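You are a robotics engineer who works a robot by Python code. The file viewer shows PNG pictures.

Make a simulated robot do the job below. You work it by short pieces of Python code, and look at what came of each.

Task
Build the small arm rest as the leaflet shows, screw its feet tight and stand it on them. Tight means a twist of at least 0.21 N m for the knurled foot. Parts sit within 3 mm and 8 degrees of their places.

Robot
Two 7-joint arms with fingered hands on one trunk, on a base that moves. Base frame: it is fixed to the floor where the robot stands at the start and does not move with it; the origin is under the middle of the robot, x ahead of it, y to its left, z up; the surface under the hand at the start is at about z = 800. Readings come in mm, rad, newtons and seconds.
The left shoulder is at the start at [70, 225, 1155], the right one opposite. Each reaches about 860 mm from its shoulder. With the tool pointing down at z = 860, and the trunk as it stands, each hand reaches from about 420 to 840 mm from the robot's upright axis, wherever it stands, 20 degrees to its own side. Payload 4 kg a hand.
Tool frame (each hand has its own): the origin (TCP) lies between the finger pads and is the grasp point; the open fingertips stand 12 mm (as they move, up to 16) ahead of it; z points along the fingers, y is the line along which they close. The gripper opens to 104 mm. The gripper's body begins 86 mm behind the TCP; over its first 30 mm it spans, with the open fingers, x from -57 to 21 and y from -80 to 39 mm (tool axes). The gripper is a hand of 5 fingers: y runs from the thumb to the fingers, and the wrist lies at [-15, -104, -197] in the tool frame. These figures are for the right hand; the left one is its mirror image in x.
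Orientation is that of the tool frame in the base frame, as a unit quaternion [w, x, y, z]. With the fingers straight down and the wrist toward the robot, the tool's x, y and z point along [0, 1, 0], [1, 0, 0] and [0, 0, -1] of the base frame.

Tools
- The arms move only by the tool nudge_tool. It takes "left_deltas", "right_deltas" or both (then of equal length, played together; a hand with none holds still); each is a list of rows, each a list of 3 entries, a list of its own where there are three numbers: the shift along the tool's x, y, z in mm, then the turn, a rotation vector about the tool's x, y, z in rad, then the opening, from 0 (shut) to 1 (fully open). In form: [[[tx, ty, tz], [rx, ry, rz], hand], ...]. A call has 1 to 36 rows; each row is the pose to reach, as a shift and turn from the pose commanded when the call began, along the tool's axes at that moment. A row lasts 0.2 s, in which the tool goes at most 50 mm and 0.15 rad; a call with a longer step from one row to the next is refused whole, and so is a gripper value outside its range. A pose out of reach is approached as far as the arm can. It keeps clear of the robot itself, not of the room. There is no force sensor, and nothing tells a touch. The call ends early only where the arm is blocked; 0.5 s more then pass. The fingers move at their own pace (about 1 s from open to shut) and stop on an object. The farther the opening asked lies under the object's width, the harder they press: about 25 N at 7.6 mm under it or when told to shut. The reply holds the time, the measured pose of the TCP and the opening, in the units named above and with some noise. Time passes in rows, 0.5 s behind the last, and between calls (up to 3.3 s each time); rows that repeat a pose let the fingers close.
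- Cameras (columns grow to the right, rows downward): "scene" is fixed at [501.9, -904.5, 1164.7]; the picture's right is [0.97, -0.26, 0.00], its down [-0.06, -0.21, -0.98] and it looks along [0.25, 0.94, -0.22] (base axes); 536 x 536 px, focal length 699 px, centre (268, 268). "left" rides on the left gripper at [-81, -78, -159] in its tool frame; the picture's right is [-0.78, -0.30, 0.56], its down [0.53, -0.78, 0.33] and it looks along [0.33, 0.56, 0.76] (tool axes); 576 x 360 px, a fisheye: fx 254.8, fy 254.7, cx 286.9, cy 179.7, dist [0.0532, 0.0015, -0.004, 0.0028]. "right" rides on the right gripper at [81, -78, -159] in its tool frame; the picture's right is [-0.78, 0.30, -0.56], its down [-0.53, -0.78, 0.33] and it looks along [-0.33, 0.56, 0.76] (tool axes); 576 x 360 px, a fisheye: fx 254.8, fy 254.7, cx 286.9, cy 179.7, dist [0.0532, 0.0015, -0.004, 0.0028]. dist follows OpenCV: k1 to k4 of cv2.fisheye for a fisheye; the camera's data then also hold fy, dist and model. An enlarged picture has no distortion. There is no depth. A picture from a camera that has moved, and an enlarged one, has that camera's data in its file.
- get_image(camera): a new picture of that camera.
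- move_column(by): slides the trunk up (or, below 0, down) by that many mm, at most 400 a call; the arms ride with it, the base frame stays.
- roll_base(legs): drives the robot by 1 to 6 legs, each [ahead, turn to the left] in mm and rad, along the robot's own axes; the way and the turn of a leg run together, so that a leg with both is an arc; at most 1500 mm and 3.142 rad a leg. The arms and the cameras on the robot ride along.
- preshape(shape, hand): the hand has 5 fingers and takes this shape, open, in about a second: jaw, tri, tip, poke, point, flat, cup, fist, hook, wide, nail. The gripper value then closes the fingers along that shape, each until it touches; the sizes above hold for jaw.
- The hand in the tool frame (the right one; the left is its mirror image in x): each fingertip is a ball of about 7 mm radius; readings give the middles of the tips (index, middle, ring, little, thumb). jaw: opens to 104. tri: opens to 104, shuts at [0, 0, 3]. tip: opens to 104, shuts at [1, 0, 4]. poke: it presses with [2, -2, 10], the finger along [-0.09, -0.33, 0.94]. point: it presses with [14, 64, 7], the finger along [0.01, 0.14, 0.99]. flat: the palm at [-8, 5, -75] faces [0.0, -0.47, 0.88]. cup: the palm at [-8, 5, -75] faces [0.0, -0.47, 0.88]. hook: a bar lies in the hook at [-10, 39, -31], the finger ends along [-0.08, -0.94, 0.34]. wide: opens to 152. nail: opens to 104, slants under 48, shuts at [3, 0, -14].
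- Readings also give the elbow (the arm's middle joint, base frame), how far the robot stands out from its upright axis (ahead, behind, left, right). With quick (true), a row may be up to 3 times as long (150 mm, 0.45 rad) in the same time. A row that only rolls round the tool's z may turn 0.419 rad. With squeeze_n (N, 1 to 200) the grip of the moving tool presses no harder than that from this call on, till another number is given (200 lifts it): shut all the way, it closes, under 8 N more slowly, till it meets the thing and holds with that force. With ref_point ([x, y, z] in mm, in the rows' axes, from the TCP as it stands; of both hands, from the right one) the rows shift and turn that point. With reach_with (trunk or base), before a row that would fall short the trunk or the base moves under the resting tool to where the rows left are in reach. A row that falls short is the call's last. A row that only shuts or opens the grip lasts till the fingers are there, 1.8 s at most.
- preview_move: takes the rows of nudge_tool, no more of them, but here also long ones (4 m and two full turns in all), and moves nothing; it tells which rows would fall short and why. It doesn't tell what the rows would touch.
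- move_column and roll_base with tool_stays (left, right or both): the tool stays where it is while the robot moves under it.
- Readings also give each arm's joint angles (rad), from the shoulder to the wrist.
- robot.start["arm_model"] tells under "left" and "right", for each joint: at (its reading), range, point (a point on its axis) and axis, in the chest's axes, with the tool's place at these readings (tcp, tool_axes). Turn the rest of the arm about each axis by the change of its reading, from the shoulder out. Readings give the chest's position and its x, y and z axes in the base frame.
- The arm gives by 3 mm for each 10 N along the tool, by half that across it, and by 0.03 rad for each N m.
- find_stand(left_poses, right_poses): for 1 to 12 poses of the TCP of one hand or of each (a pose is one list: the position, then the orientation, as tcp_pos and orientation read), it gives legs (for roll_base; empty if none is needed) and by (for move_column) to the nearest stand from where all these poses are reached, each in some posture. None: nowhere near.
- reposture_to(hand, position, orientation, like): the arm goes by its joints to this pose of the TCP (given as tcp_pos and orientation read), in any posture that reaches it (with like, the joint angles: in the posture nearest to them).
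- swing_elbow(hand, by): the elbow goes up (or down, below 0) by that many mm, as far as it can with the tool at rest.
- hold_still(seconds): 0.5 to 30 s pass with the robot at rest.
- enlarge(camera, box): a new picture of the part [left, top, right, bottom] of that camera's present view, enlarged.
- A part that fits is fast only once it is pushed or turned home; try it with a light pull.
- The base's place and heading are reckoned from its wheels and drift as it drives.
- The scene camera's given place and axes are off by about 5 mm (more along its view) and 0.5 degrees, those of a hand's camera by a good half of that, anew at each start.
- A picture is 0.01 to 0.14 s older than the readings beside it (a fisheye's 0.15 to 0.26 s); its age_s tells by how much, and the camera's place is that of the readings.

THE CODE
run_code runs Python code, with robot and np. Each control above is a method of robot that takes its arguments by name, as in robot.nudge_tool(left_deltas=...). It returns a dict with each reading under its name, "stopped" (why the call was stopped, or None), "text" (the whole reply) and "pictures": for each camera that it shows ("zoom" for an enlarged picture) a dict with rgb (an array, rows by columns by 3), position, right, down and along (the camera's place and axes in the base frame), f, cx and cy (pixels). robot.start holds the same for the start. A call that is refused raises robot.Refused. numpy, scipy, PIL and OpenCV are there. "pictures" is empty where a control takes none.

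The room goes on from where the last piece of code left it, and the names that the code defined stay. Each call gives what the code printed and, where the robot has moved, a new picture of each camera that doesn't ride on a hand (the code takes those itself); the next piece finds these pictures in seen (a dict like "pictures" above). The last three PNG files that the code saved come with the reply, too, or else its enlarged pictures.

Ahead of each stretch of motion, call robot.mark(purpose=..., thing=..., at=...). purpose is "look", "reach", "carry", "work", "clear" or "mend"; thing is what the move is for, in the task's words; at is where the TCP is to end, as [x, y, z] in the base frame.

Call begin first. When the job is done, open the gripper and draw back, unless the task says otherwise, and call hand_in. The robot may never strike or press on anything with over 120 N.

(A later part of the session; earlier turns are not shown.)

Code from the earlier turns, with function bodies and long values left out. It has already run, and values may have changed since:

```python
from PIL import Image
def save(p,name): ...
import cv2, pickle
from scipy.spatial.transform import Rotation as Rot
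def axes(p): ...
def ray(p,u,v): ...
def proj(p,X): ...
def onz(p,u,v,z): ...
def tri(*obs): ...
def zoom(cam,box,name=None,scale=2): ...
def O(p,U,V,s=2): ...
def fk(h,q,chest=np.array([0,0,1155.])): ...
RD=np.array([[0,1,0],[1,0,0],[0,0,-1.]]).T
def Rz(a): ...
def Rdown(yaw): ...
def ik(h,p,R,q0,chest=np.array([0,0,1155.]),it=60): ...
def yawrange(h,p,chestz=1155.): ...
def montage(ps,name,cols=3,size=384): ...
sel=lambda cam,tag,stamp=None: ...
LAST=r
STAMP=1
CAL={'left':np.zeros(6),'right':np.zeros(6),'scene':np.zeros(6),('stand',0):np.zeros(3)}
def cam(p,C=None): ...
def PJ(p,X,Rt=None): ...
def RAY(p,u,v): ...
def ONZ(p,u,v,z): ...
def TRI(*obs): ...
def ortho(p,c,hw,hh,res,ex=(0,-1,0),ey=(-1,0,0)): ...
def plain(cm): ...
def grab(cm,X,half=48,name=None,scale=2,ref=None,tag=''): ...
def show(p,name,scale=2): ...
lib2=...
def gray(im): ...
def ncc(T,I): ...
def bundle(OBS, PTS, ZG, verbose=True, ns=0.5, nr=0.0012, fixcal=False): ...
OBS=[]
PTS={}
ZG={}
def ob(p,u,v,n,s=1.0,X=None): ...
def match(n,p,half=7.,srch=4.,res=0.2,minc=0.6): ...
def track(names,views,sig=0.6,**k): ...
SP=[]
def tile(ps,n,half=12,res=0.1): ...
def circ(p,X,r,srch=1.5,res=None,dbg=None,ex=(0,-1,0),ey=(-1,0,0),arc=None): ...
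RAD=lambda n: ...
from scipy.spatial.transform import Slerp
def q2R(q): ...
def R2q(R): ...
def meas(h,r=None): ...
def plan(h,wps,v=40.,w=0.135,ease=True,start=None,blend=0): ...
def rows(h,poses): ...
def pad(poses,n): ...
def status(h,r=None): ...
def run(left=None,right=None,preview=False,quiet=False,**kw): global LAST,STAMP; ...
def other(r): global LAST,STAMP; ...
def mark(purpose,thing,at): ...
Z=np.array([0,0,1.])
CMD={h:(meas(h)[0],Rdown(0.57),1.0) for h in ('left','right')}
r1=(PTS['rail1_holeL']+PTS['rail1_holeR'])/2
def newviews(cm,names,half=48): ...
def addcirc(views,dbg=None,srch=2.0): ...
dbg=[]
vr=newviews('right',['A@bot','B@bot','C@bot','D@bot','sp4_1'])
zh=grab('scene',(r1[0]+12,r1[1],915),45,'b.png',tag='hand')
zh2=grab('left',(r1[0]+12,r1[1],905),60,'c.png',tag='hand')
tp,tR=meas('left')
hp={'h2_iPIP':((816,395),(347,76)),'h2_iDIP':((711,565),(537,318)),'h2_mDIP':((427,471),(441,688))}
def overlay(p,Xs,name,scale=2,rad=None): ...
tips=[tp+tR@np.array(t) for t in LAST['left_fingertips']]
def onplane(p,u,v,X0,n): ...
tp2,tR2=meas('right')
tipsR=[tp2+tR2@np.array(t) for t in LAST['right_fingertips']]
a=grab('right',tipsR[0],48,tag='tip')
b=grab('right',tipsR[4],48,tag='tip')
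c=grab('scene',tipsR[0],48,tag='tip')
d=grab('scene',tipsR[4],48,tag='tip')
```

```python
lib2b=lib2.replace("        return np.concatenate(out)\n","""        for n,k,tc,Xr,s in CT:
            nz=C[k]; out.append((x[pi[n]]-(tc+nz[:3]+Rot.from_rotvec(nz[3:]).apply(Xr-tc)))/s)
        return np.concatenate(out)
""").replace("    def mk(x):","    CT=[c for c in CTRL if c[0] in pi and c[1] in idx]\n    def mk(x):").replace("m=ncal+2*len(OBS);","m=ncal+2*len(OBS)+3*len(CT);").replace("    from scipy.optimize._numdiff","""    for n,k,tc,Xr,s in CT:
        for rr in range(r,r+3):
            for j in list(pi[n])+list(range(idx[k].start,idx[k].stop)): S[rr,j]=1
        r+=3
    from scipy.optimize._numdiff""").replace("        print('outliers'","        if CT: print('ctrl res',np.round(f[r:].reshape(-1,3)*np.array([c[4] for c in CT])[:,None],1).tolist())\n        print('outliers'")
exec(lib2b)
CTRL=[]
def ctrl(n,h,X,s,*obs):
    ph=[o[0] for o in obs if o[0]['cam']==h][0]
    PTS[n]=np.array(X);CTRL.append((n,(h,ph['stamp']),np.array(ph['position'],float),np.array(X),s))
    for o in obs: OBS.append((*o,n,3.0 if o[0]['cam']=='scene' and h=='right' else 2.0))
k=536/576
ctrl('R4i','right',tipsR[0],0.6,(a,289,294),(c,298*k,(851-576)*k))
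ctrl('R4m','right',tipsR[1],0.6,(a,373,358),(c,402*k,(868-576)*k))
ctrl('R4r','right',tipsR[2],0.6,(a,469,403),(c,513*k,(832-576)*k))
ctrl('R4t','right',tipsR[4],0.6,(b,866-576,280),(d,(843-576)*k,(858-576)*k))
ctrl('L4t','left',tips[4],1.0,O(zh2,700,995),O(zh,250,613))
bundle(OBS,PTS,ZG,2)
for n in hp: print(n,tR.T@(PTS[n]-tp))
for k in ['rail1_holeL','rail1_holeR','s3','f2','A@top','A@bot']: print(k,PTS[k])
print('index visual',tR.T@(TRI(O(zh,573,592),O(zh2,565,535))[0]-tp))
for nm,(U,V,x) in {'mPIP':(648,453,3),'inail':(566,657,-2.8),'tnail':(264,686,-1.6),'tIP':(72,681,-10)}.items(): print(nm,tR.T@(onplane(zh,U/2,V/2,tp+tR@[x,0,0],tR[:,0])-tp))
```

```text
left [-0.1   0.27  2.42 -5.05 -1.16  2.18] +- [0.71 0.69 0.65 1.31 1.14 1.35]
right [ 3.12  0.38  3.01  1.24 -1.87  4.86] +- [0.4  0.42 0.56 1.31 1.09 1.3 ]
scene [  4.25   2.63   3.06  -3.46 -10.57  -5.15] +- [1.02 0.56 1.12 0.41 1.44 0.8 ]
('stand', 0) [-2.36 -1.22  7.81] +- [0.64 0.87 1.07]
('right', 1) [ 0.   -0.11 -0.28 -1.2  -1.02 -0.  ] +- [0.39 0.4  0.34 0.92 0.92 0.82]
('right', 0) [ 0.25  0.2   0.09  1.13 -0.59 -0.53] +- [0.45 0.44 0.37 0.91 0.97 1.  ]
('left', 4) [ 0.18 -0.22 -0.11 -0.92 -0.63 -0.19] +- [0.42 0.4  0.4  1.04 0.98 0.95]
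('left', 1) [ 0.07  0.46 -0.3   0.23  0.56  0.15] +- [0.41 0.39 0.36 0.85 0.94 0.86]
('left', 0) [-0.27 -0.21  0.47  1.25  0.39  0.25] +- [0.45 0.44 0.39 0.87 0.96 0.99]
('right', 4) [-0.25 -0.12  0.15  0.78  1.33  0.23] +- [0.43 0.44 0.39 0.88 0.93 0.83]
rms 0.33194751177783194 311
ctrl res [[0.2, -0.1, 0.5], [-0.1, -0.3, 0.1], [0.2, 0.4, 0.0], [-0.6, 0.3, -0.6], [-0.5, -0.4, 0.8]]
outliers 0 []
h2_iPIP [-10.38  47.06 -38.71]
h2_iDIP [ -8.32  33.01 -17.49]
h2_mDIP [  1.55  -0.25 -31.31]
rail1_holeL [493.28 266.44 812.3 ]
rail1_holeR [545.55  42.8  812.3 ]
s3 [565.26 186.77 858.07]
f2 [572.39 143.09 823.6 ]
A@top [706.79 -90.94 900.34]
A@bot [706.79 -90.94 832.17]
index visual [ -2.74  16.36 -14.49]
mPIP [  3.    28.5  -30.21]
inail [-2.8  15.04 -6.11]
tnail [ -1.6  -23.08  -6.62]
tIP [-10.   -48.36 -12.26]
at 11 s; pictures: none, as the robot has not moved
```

```python
def railpose(a,b):
    m=(PTS[a]+PTS[b])/2; d=PTS[a]-PTS[b]; return m,np.degrees(np.arctan2(d[1],d[0]))-90
r1,yaw1=railpose('rail1_holeL','rail1_holeR'); R1=Rdown(yaw1); print(r1,yaw1)
g1=r1+R1[:,0]*2.0+R1[:,1]*0.5
mark('reach','first brass rail',(g1[0],g1[1],802))
r=run(left=plan('left',[((g1[0],g1[1],828),R1,None)],v=25))
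print(r['left_fingertips'])
zh=grab('scene',(g1[0]+12,g1[1],835),45,'a.png',tag='hand')
zh2=grab('left',(g1[0]+12,g1[1],825),70,'b.png',tag='hand')
```

```text
[519.42 154.62 812.3 ] 13.156206973875769
left tcp [519.4 157.3 828.3] err [-0.05  0.62  0.3 ] rot err mrad [ 0.32 -2.81  1.38] grip 31.2 elbow [213.6, 367.6, 1101.4] chest z 1235.1 t 12.3
[[-2.2, 22.5, -14.1], [9.6, -3.5, -47.3], [24.9, -7.7, -54.3], [35.7, -8.9, -62.0], [-2.0, -24.3, -15.0]]
at 12 s; pictures: scene, a.png, b.png
```

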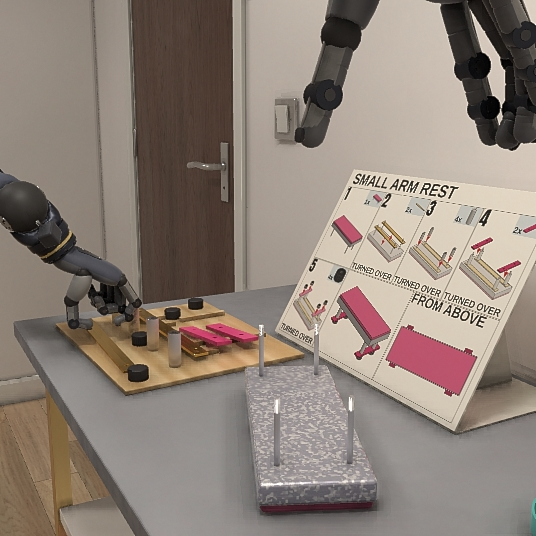

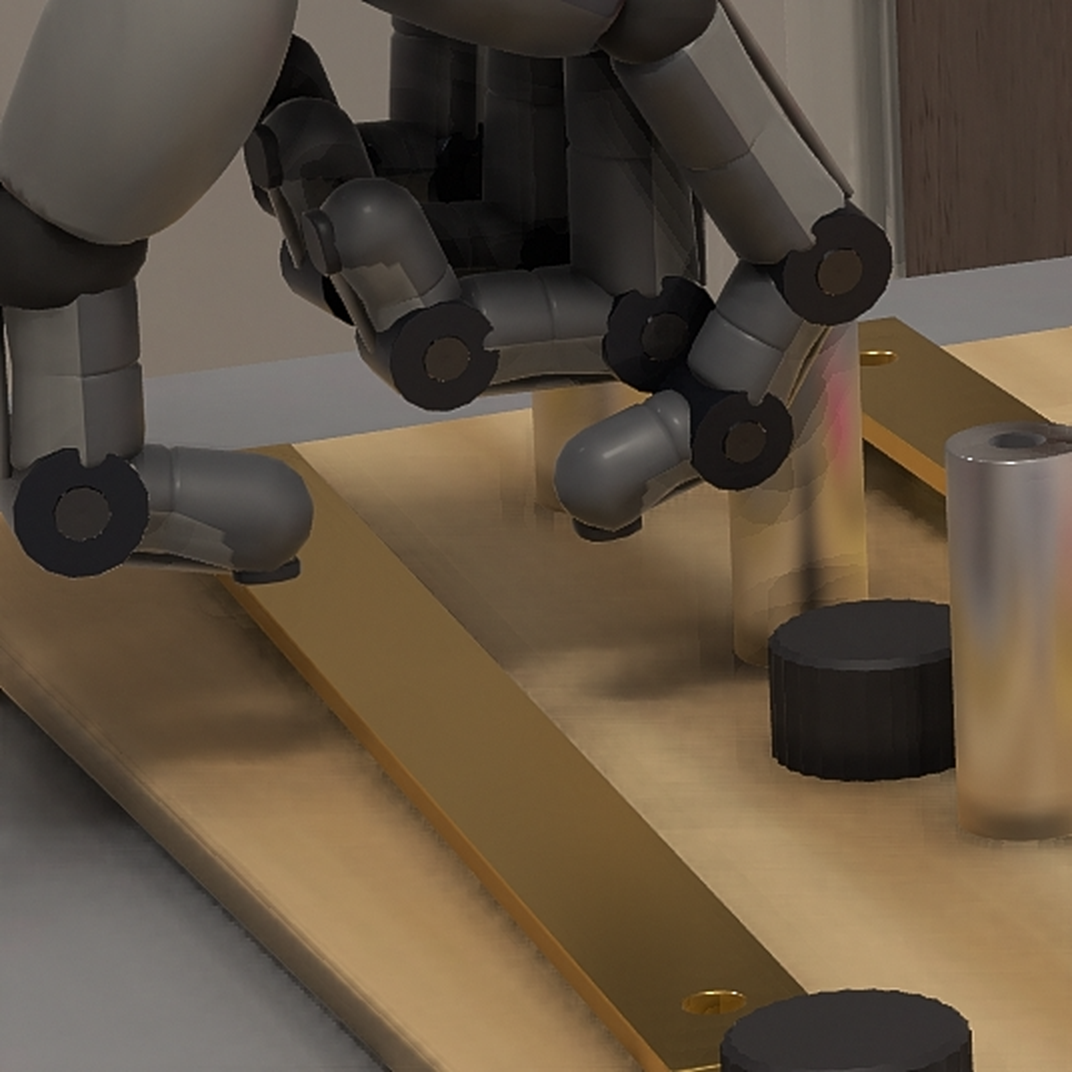

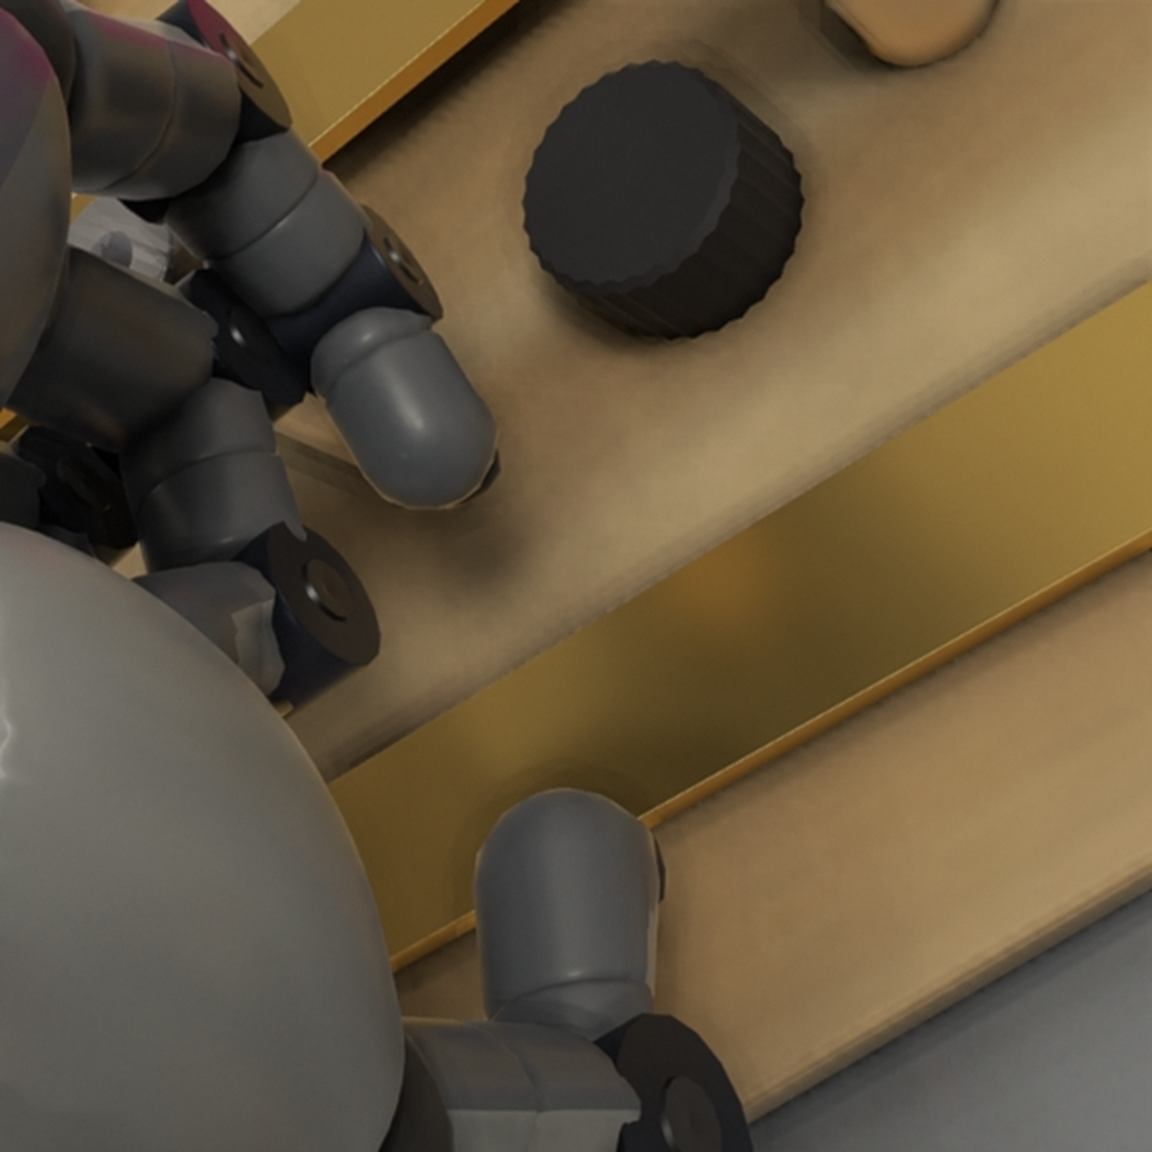

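```python
tp,tR=meas('left'); tips=[tp+tR@np.array(t) for t in LAST['left_fingertips']]
for nm,a_,b_ in (('index',(613,476),(427,437)),('thumb',(254,510),(566,876))):
    X,e=TRI(O(zh,*a_),O(zh2,*b_)); print(nm,tR.T@(X-tp),R1.T@(X-r1),e)
zr_=PTS['rail1_holeR'][2]
for U,V in [(332,778),(700,560),(1150,284),(395,962),(700,792),(1150,532)]: print(R1.T@(ONZ(zh2,U/2,V/2,zr_)-r1))
for nm,(U,V,x) in {'inail':(612,540,-2.2),'tnail':(266,582,-2)}.items(): print(nm,onplane(zh,U/2,V/2,tp+tR@[x,0,0],tR[:,0]))
dbg=[];addcirc(newviews('left',['rail1_holeR','rail2_holeR','p1_R','p2_R','s1','s2']),dbg)
bundle(OBS,PTS,ZG,1)
print(railpose('rail1_holeL','rail1_holeR'))
```

```text
index [ -1.39  21.74 -13.78] [  1.26  22.3  -29.84] [0.33 0.33]
thumb [ -1.83 -24.79 -15.93] [  0.75 -24.23 -31.86] [0.35 0.35]
[42.96 11.72  0.  ]
[-8.71 10.93  0.  ]
[-62.09  10.97   0.  ]
[ 41.19 -10.87   0.  ]
[  0.69 -11.03   0.  ]
[-50.62 -10.47   0.  ]
inail [540.04 159.9  833.59]
tnail [496.3  149.81 834.37]
rail1_holeR [0.17 1.25]; rail2_holeR [0.33 1.05]; p1_R [0.73 1.17]; p2_R [0.95 1.19]; s1 [0.13 0.97]; s2 [0.25 1.17]; 
left [-0.08  0.22  2.37 -5.2  -0.85  2.43] +- [0.69 0.67 0.64 1.24 1.11 1.32]
right [ 3.11  0.37  2.96  1.13 -1.86  5.06] +- [0.4  0.42 0.56 1.3  1.08 1.27]
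scene [  4.01   2.66   3.    -3.43 -10.31  -5.11] +- [1.   0.55 1.06 0.41 1.4  0.79]
('stand', 0) [-2.34 -0.87  7.72] +- [0.61 0.83 1.06]
rms 0.33428894941971166 317
ctrl res [[0.2, -0.1, 0.5], [-0.1, -0.3, 0.1], [0.2, 0.4, 0.0], [-0.6, 0.3, -0.6], [-0.5, -0.4, 0.7]]
outliers 0 []
(array([519.45, 154.97, 812.2 ]), np.float64(13.142655211553489))
at 12 s; pictures: 176_zoom.png, 177_zoom.png, 178_zoom.png
```

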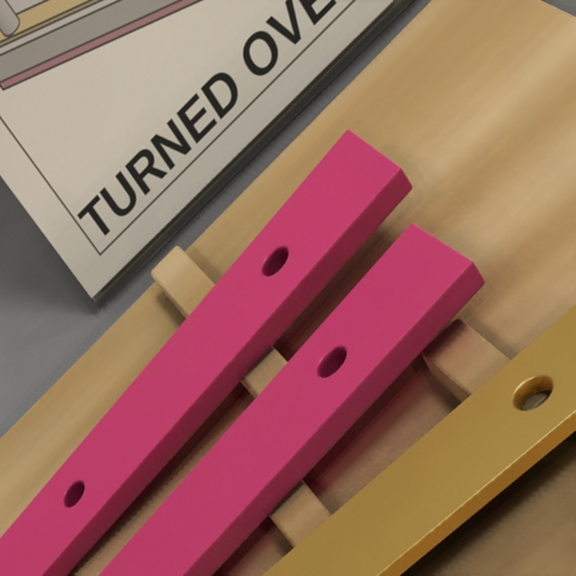

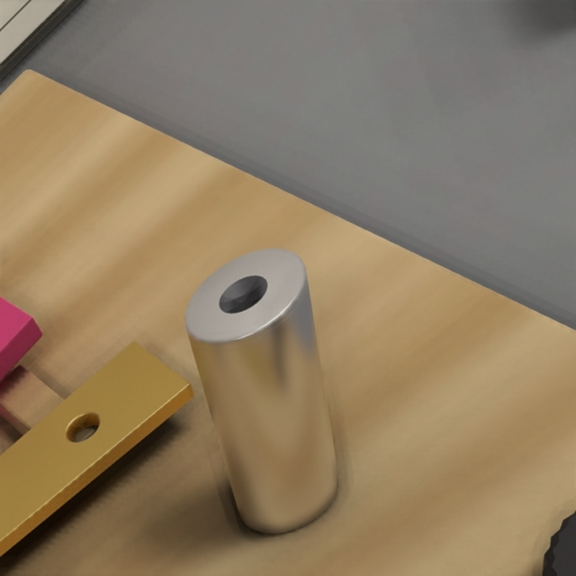

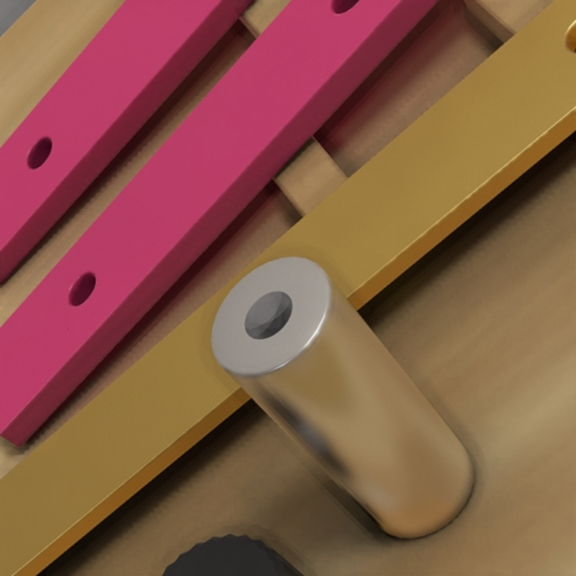

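```python
g=CMD['left'][0].copy(); g[2]=801.3
Lp=plan('left',[(g+[0,0,4],None,None,14),(g,None,None,4)],ease=False)
Lp+= [Lp[-1],(g,R1,0.0)]
r=run(left=Lp,squeeze_n=5)
print(r['left_fingertips'])
zh=grab('scene',(g1[0]+5,g1[1],820),45,'a.png',tag='hand')
zh2=grab('left',(g1[0],g1[1],812),70,'b.png',tag='hand')
```

```text
left tcp [517.9 157.3 803.2] err [-1.55  0.62  1.9 ] rot err mrad [ 0.32 -2.81  1.38] grip 16.4 elbow [204.7, 364.1, 1085.3] chest z 1235.1 t 14.7
[[-3.6, 15.8, -12.5], [9.6, -3.8, -51.9], [25.3, -7.1, -61.4], [36.0, -6.6, -67.2], [-2.1, -18.2, -15.0]]
at 15 s; pictures: scene, a.png, b.png
```

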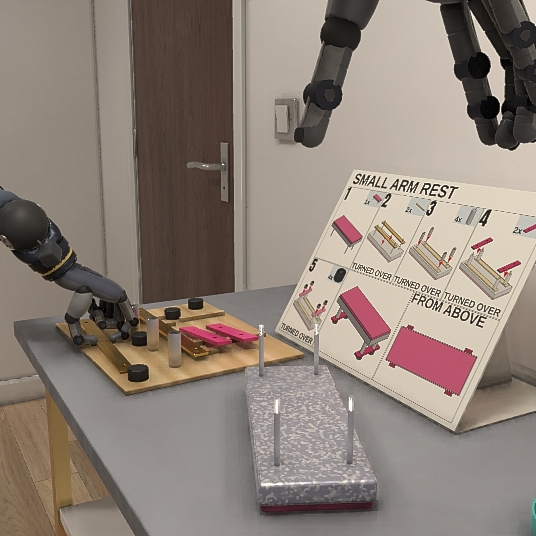

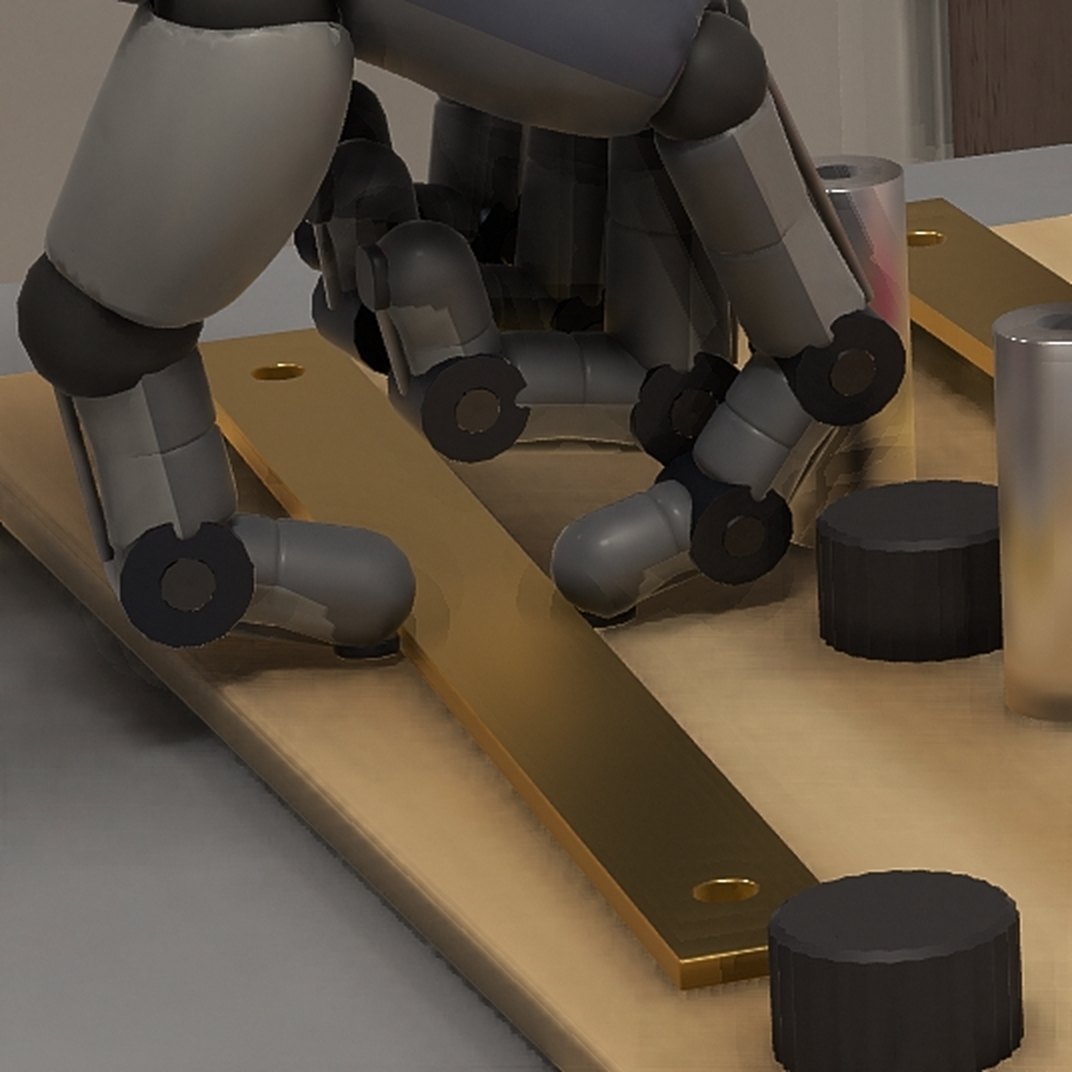

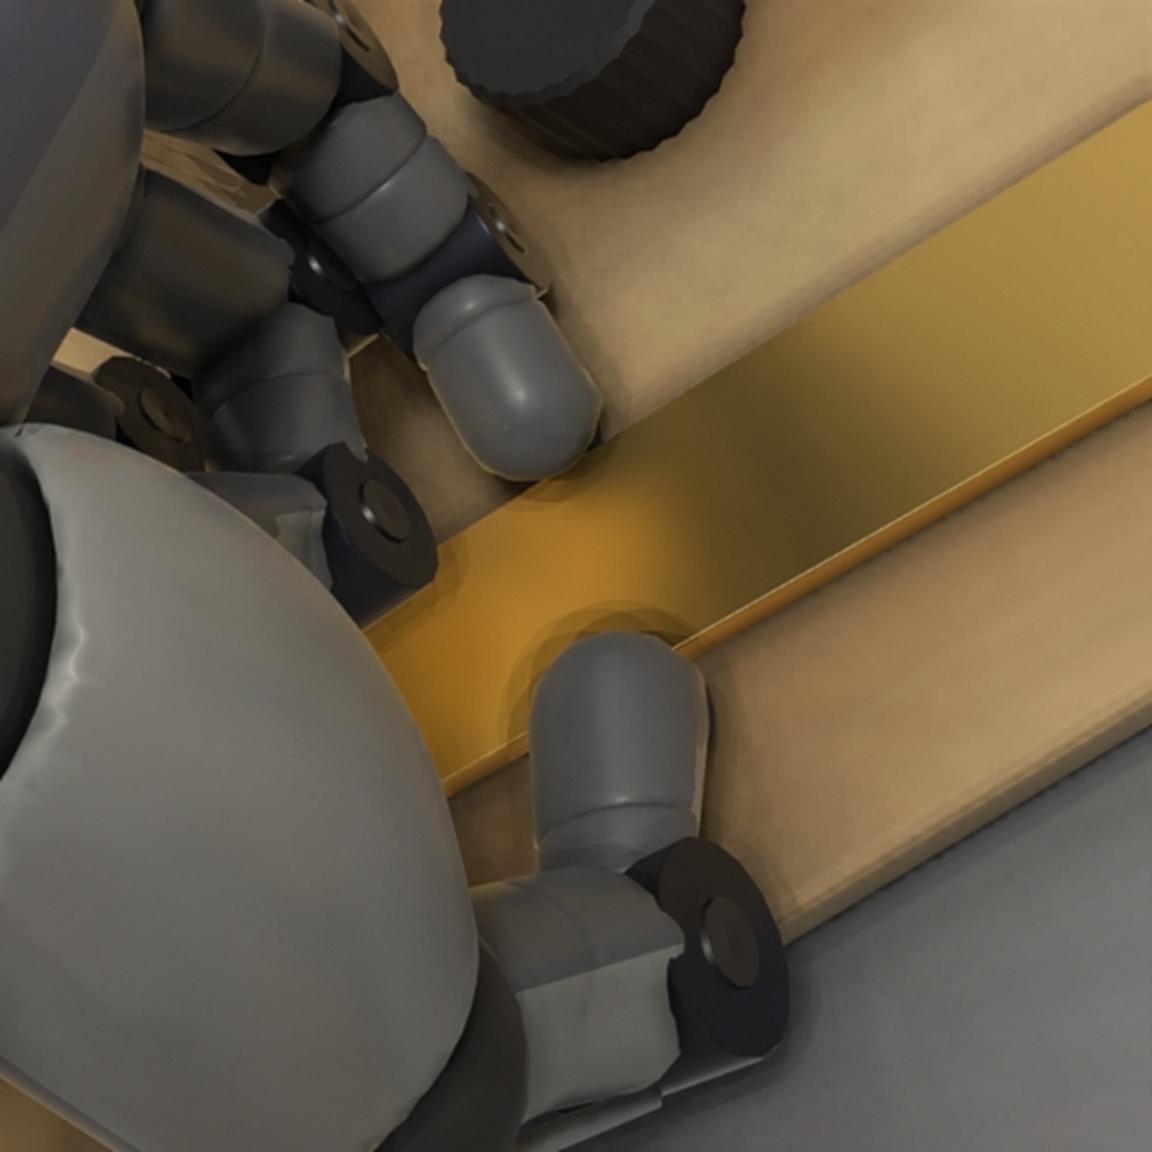

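```python
mark('carry','first brass rail',(686,-203,905))
r=run(left=plan('left',[(g+[0,0,24],None,None)],v=8,ease=False))
print(r['left_fingertips'])
zh=grab('scene',(g1[0]+5,g1[1],830),60,'a.png',tag='hand')
show(plain('left'),'b.png')
```

```text
left tcp [519.9 157.4 825.7] err [0.45 0.72 0.4 ] rot err mrad [ 0.32 -2.81  1.38] grip 15.9 elbow [213.5, 370.1, 1103.4] chest z 1235.1 t 15.7
[[-3.6, 15.8, -12.5], [9.4, -2.6, -57.1], [25.5, -5.9, -63.0], [37.5, -6.1, -70.2], [-2.8, -16.7, -15.1]]
at 16 s; pictures: scene, a.png, b.png
```

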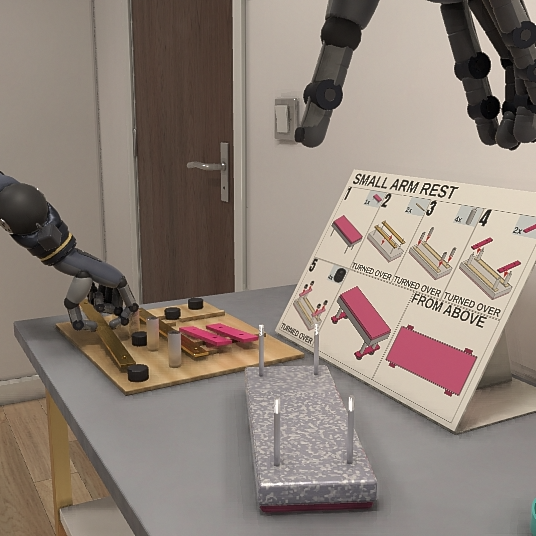

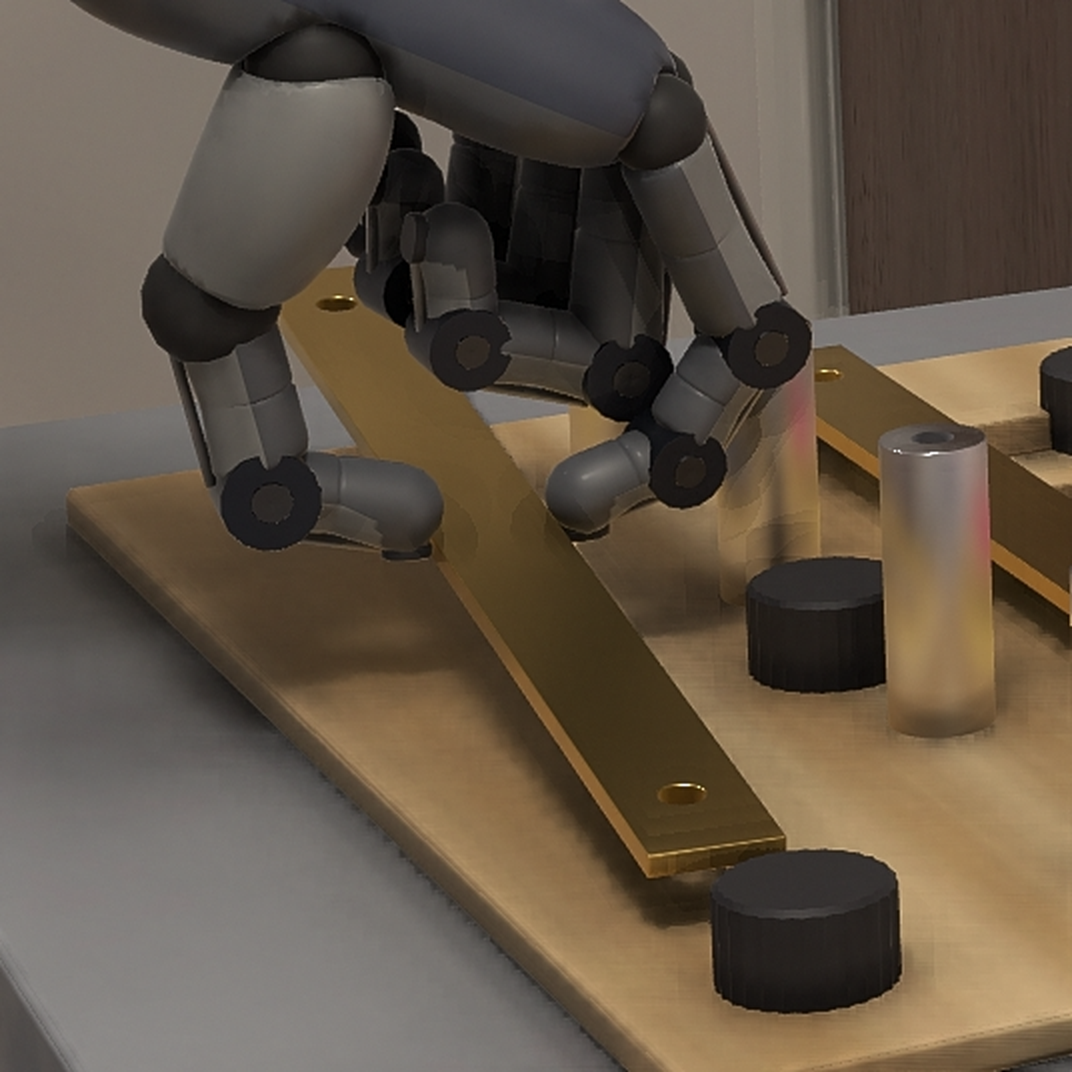

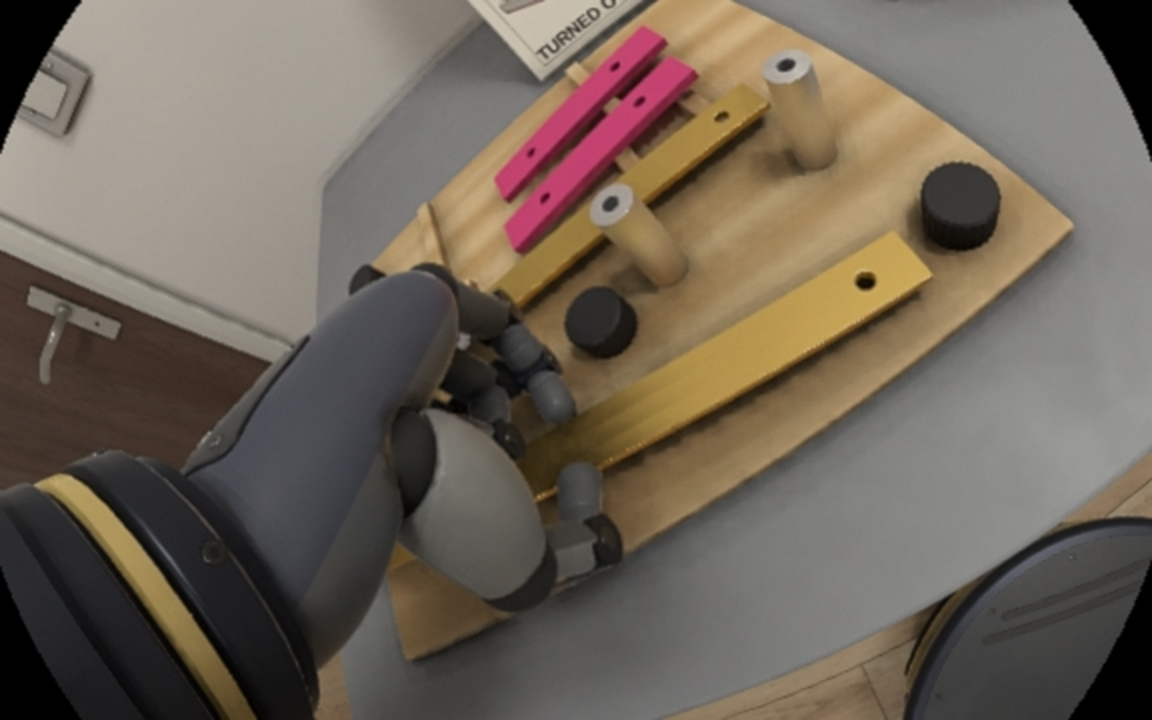

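```python
def atdist(p,u,v,X,L,near):
    o,d=RAY(p,u,v); b=(X-o)@d; h2=L*L-np.sum((X-o)**2)+b*b
    c=[o+d*(b+s*np.sqrt(max(h2,0))) for s in(-1,1)]
    return min(c,key=lambda q:np.linalg.norm(q-near))
pl=plain('left')
Xn,e=TRI(O(pl,864.5,281),O(zh,681,793)); print(Xn,e)
Xf=atdist(zh,336/2,302/2,Xn,228.5,PTS['rail1_holeL']+[0,0,40]); print(Xf)
tp,tR=meas('left'); print(tR.T@(Xn-tp),tR.T@(Xf-tp), np.degrees(np.arcsin((Xf-Xn)[2]/228.5)))
a=grab('scene',(g1[0],g1[1],832),45,'a.png',tag='hand')
```

```text
[542.38  43.35 823.18] [0.01 0.01]
[491.67 264.95 846.22]
[-116.17   -4.23    2.55] [111.15  -2.8  -20.56] 5.78790126423769
at 16 s; pictures: a.png
```

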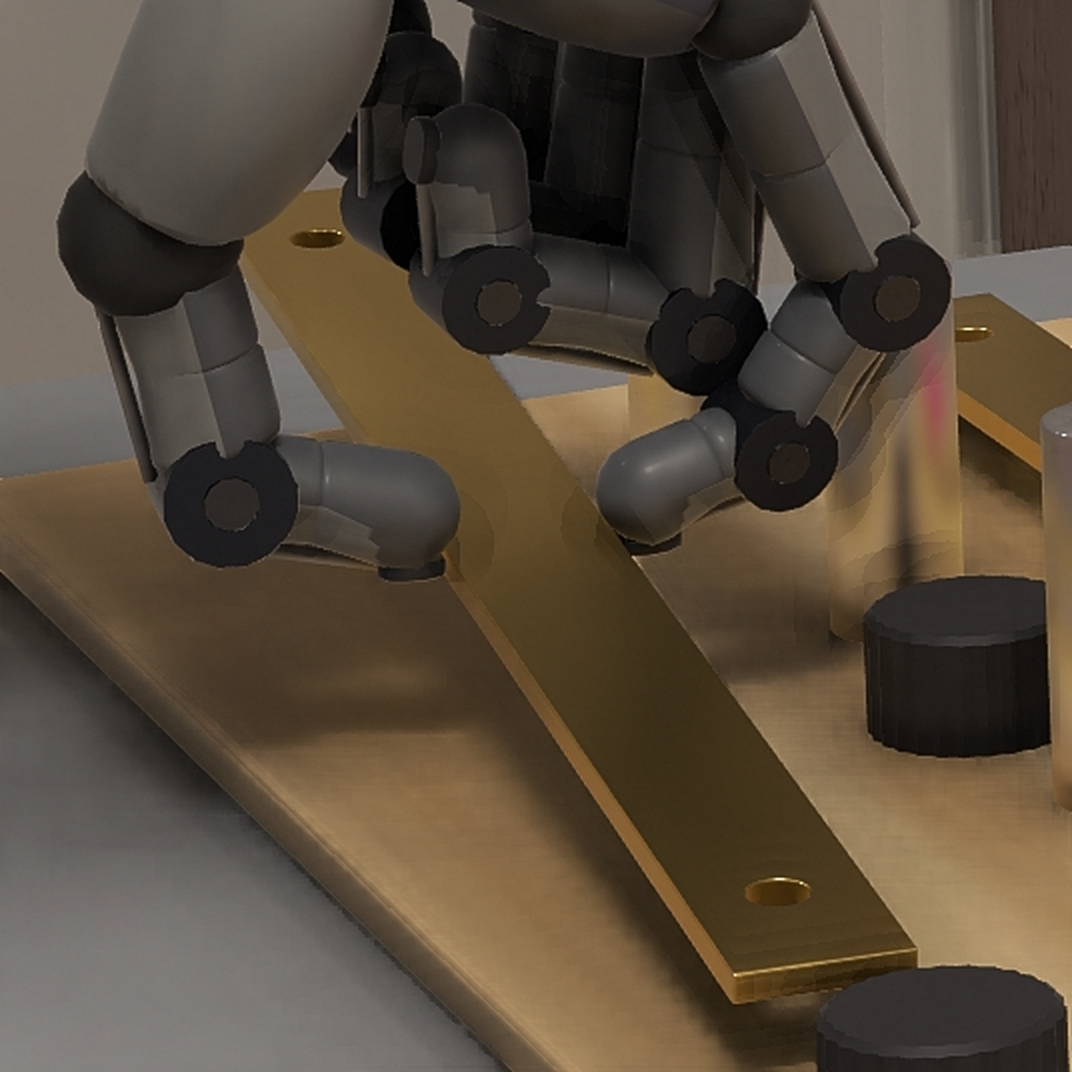

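```python
r=run(left=plan('left',[(g+[0,0,40],None,None)],v=4,ease=False),squeeze_n=10)
print(r['left_fingertips'])
zh=grab('scene',(g1[0]+5,g1[1],845),60,'a.png',tag='hand')
pl=plain('left');show(pl,'b.png')
```

```text
left tcp [518.7 157.7 842.3] err [-0.75  1.02  1.  ] rot err mrad [ 0.32 -2.81  1.38] grip 15.4 elbow [216.5, 376.1, 1111.9] chest z 1235.2 t 16.8
[[-3.6, 15.8, -12.5], [9.1, -2.9, -57.6], [25.3, -4.0, -65.1], [37.1, -5.9, -69.7], [-3.5, -16.3, -14.3]]
at 17 s; pictures: scene, a.png, b.png
```

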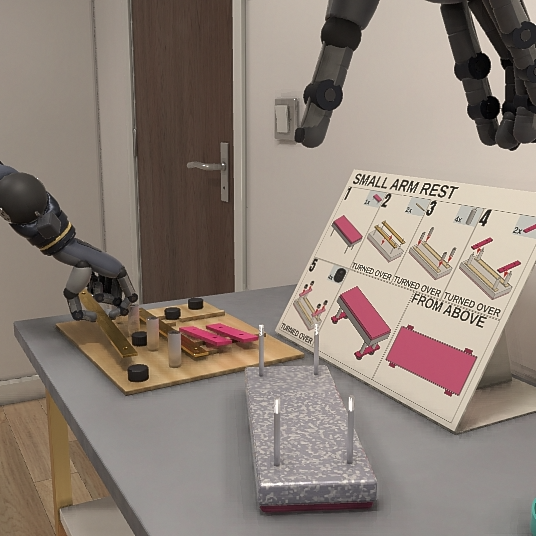

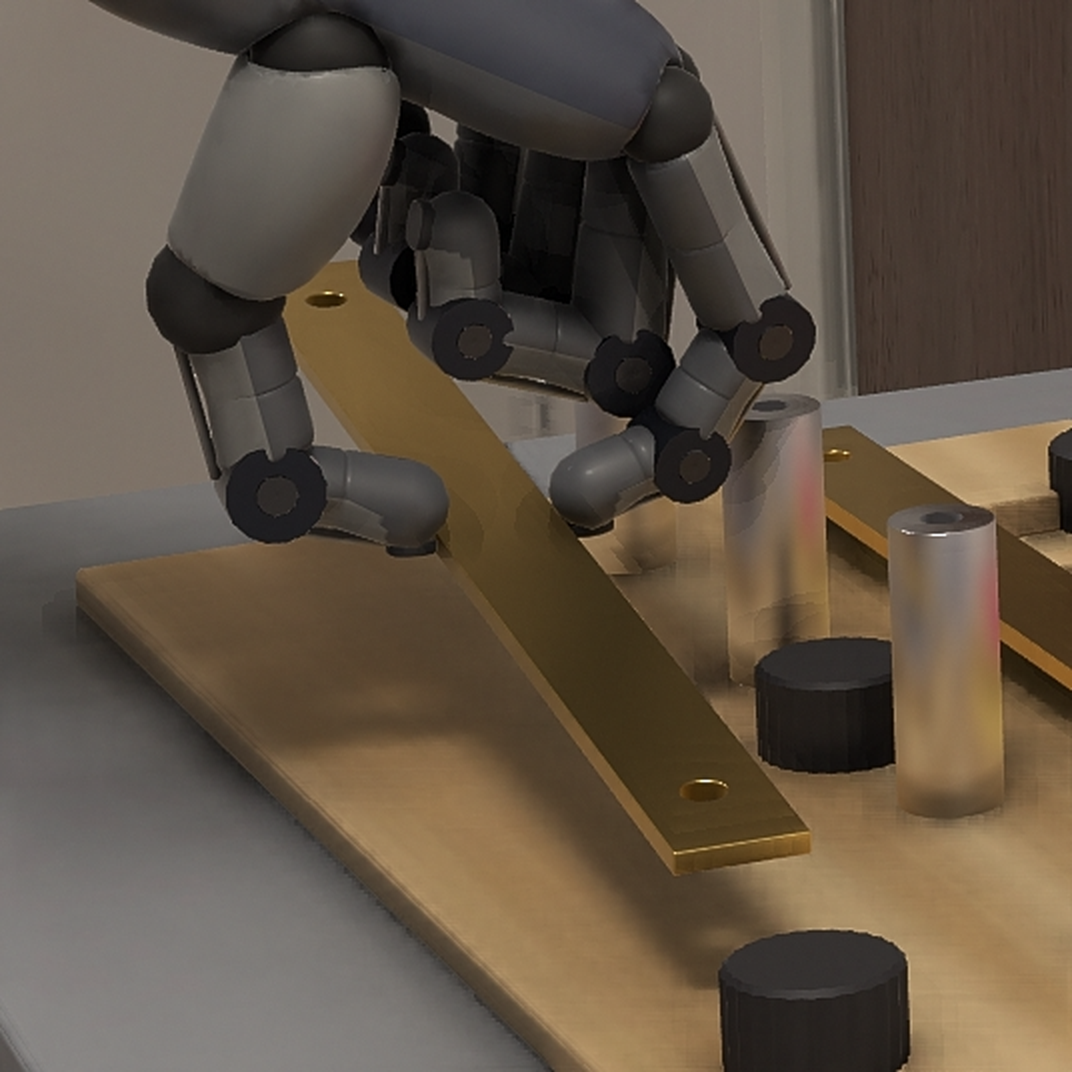

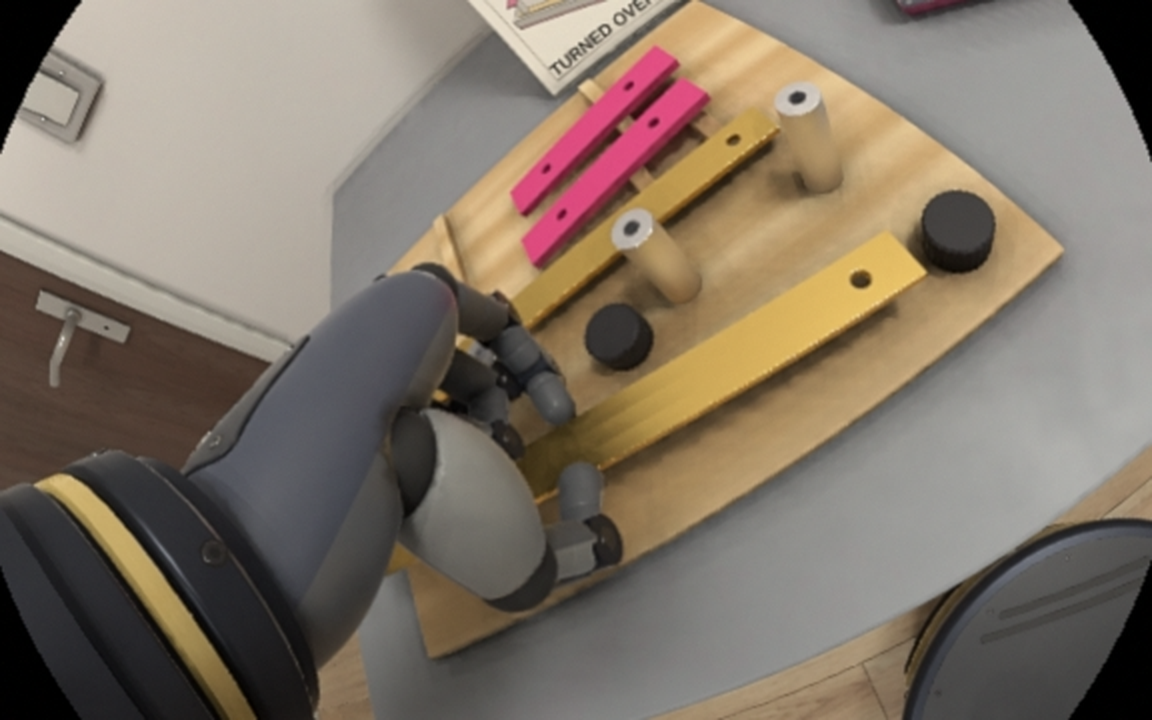

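```python
Xn,e=TRI(O(pl,860.5,279.5),O(zh,703.5,789.5)); print(Xn,e)
Xf=atdist(zh,326/2,299/2,Xn,228.5,PTS['rail1_holeL']+[0,0,50]); print(Xf)
tp,tR=meas('left'); hn,hf=tR.T@(Xn-tp),tR.T@(Xf-tp); print(hn,hf, np.degrees(np.arcsin((Xf-Xn)[2]/228.5)))
for k in 'ABCD': print(k,PTS[k+'@top'])
```

```text
[545.02  42.86 836.93] [0. 0.]
[489.16 262.88 863.05]
[-117.82   -0.69    5.4 ] [109.14  -4.61 -20.8 ] 6.563013845734962
A [706.81 -90.77 900.29]
B [ 775.53 -103.15  900.29]
C [ 666.3  -316.9   900.29]
D [ 735.12 -328.97  900.29]
at 17 s; pictures: none, as the robot has not moved
```

```python
c1=TRI(O(pl,888,232),O(zh,808,832))[0]; c2=TRI(O(pl,926,272),O(zh,673,853))[0]; print(c1-c2)
def fitpose(hn,hf,Tn,Tf,wy=np.array([0,1.,0])):
    a=(hf-hn)/np.linalg.norm(hf-hn); b=wy-a*(a@wy); b/=np.linalg.norm(b); Ml=np.c_[a,b,np.cross(a,b)]
    A=(Tf-Tn)/np.linalg.norm(Tf-Tn); B=np.cross(A,Z); B/=np.linalg.norm(B); Mw=np.c_[A,B,np.cross(A,B)]
    R=Mw@Ml.T; return (Tn+Tf)/2-R@(hn+hf)/2,R
pT,RT=fitpose(hn,hf,PTS['D@top']+14*Z,PTS['B@top']+14*Z); print(pT,Rot.from_matrix(RT@RD.T).as_euler('zyx',degrees=True))
p0=CMD['left'][0]
mark('carry','first brass rail',pT)
Rm=Slerp([0,1],Rot.from_matrix([R1,RT]))(0.3).as_matrix()
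Lp=plan('left',[(p0+[0,0,45],None,None,14),(p0+[45,-55,92],Rm,None,22),(pT+[-15,22,26],RT,None,26),(pT,None,None,10)],blend=1.2,w=0.06)
run(left=Lp,preview=True)
r=run(left=Lp)
pl=plain('left');show(pl,'a.png')
zh=grab('scene',(755,-216,905),70,'b.png',tag='hand')
```

```text
[20.4   5.28 -0.38]
[ 758.58 -213.21  906.14] [-11.06   1.27  -6.46]
26 rows: every row is in reach
left fingertips at the last pose, as now bent (base frame): [[773.0, -217.0, 920.0], [758.0, -197.0, 964.0], [760.0, -181.0, 969.0], [761.0, -168.0, 972.0], [741.0, -211.0, 921.0]]
left tcp [ 758.2 -213.   906.6] err [-0.38  0.21  0.46] rot err mrad [-1.93 -2.81 -5.62] grip 15.3 elbow [474.6, 78.5, 1025.6] chest z 1234.7 t 22.4
at 22 s; pictures: scene, a.png, b.png
```

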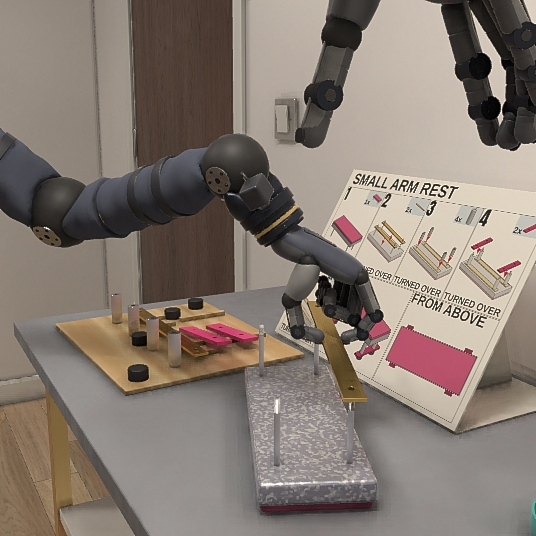

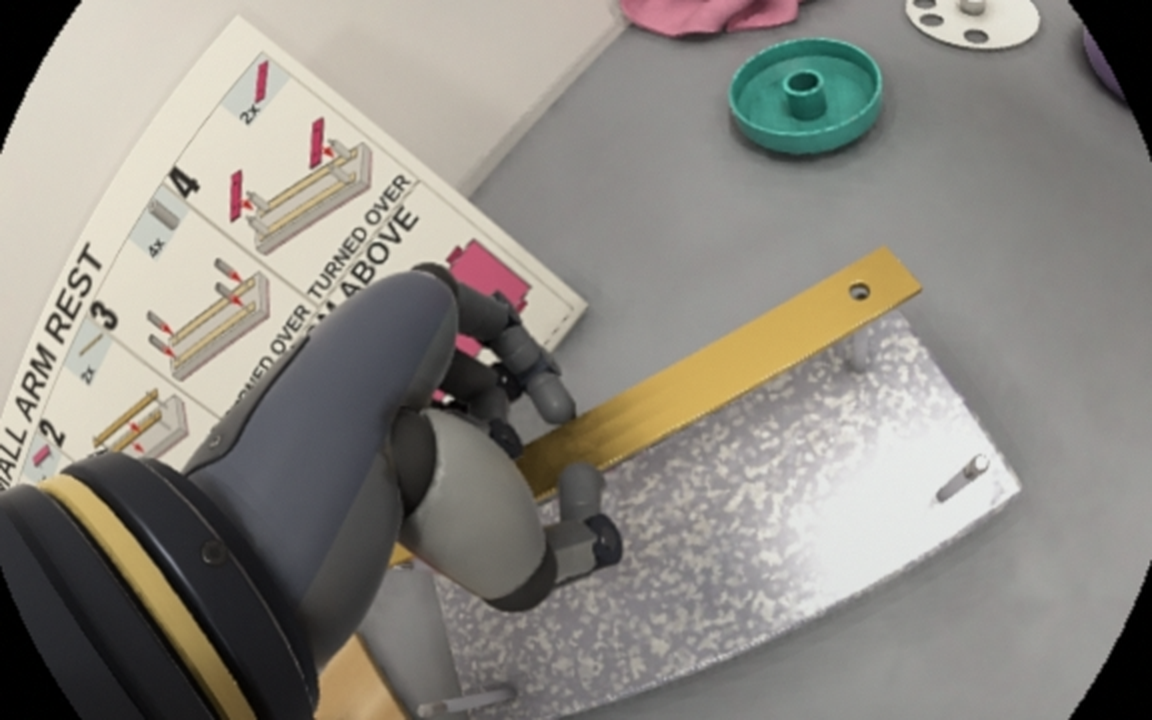

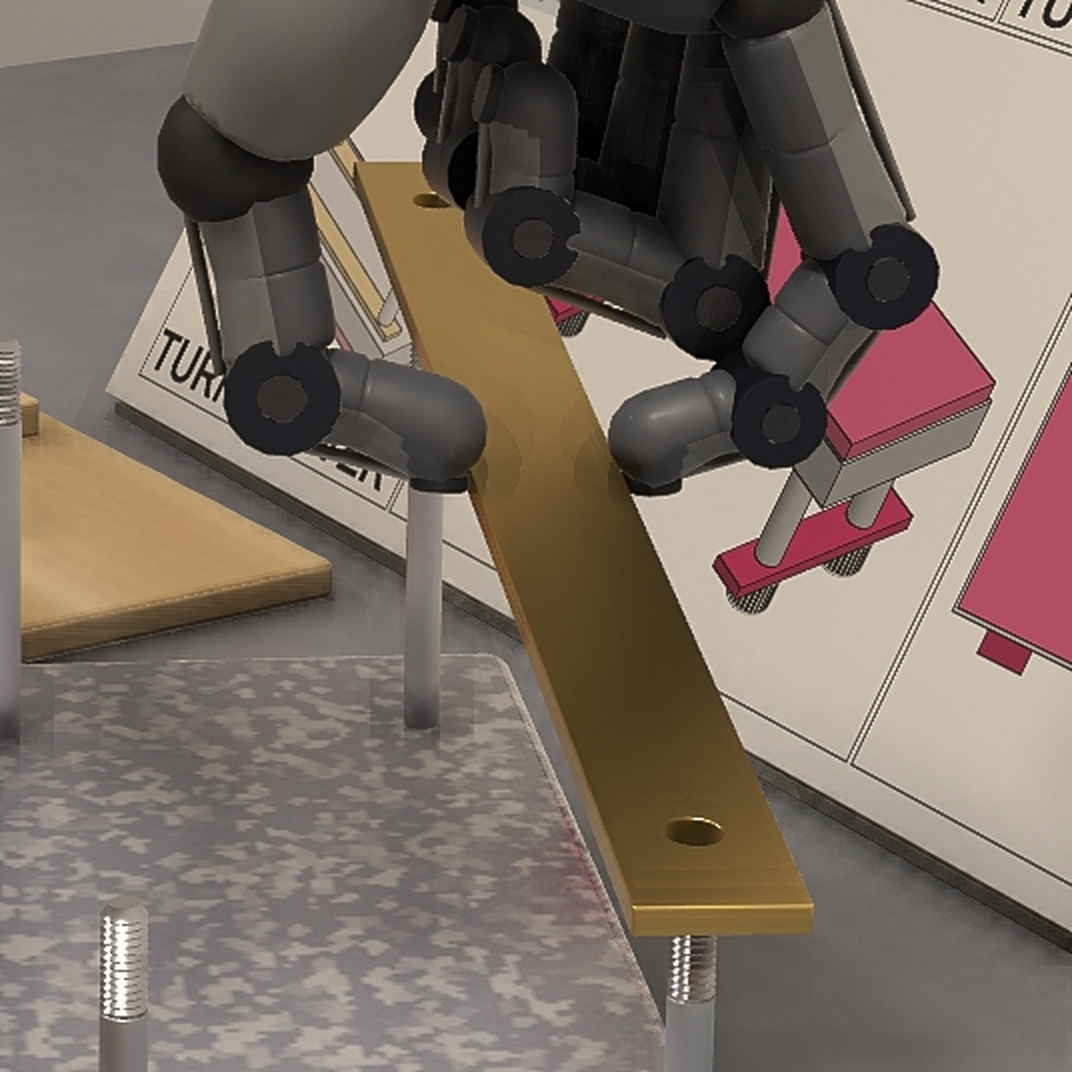

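```python
def localize(cm,names=('sp1_1','sp3_1','sp5_1','sp7_1','sp8_1'),half=60,verbose=0):
    vs=newviews(cm,names,half); n=track(SP,vs,minc=0.72)
    return vs,n
vs,n=localize('left'); vs2,n2=localize('right',('sp4_1','sp7_1')); print(n,n2)
bundle(OBS,PTS,ZG,1)
print(CAL[('left',STAMP)]*[1,1,1,1e3,1e3,1e3])
a=grab('left',PTS['D@top']+12*Z,48,tag='D'); b=grab('scene',PTS['D@top']+8*Z,45,tag='D'); c=grab('scene',PTS['B@top']+8*Z,45,tag='B'); d=grab('right',PTS['D@top']+12*Z,48,tag='D')
ST_=lambda k,zs:[PTS[k+'@top']+z*Z for z in zs]
montage([overlay(a,ST_('D',[0,14]),None,1),overlay(b,ST_('D',[0,14,-15]),None,576/536),overlay(c,ST_('B',[0,14,-30]),None,576/536),overlay(d,ST_('D',[0,14]),None,1)],'a.png',2,576)
```

```text
24 23
left [-0.08 -0.06  2.3  -5.43 -0.77  2.99] +- [0.6  0.59 0.56 1.11 1.   1.11]
right [ 3.14  0.36  3.02  1.12 -2.18  4.76] +- [0.38 0.4  0.53 1.19 0.98 1.09]
scene [  4.52   2.64   3.56  -3.38 -10.87  -5.13] +- [0.8  0.54 0.87 0.41 1.17 0.73]
('stand', 0) [-2.23 -1.24  8.27] +- [0.6  0.8  1.01]
rms 0.32266951999365256 364
ctrl res [[0.1, -0.0, 0.4], [-0.2, -0.2, 0.0], [0.2, 0.4, 0.0], [-0.6, 0.3, -0.6], [-0.3, -0.5, 0.8]]
outliers 0 []
[ 0.12 -0.16  0.21  0.31 -0.16 -1.74]
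at 22 s; pictures: a.png
```

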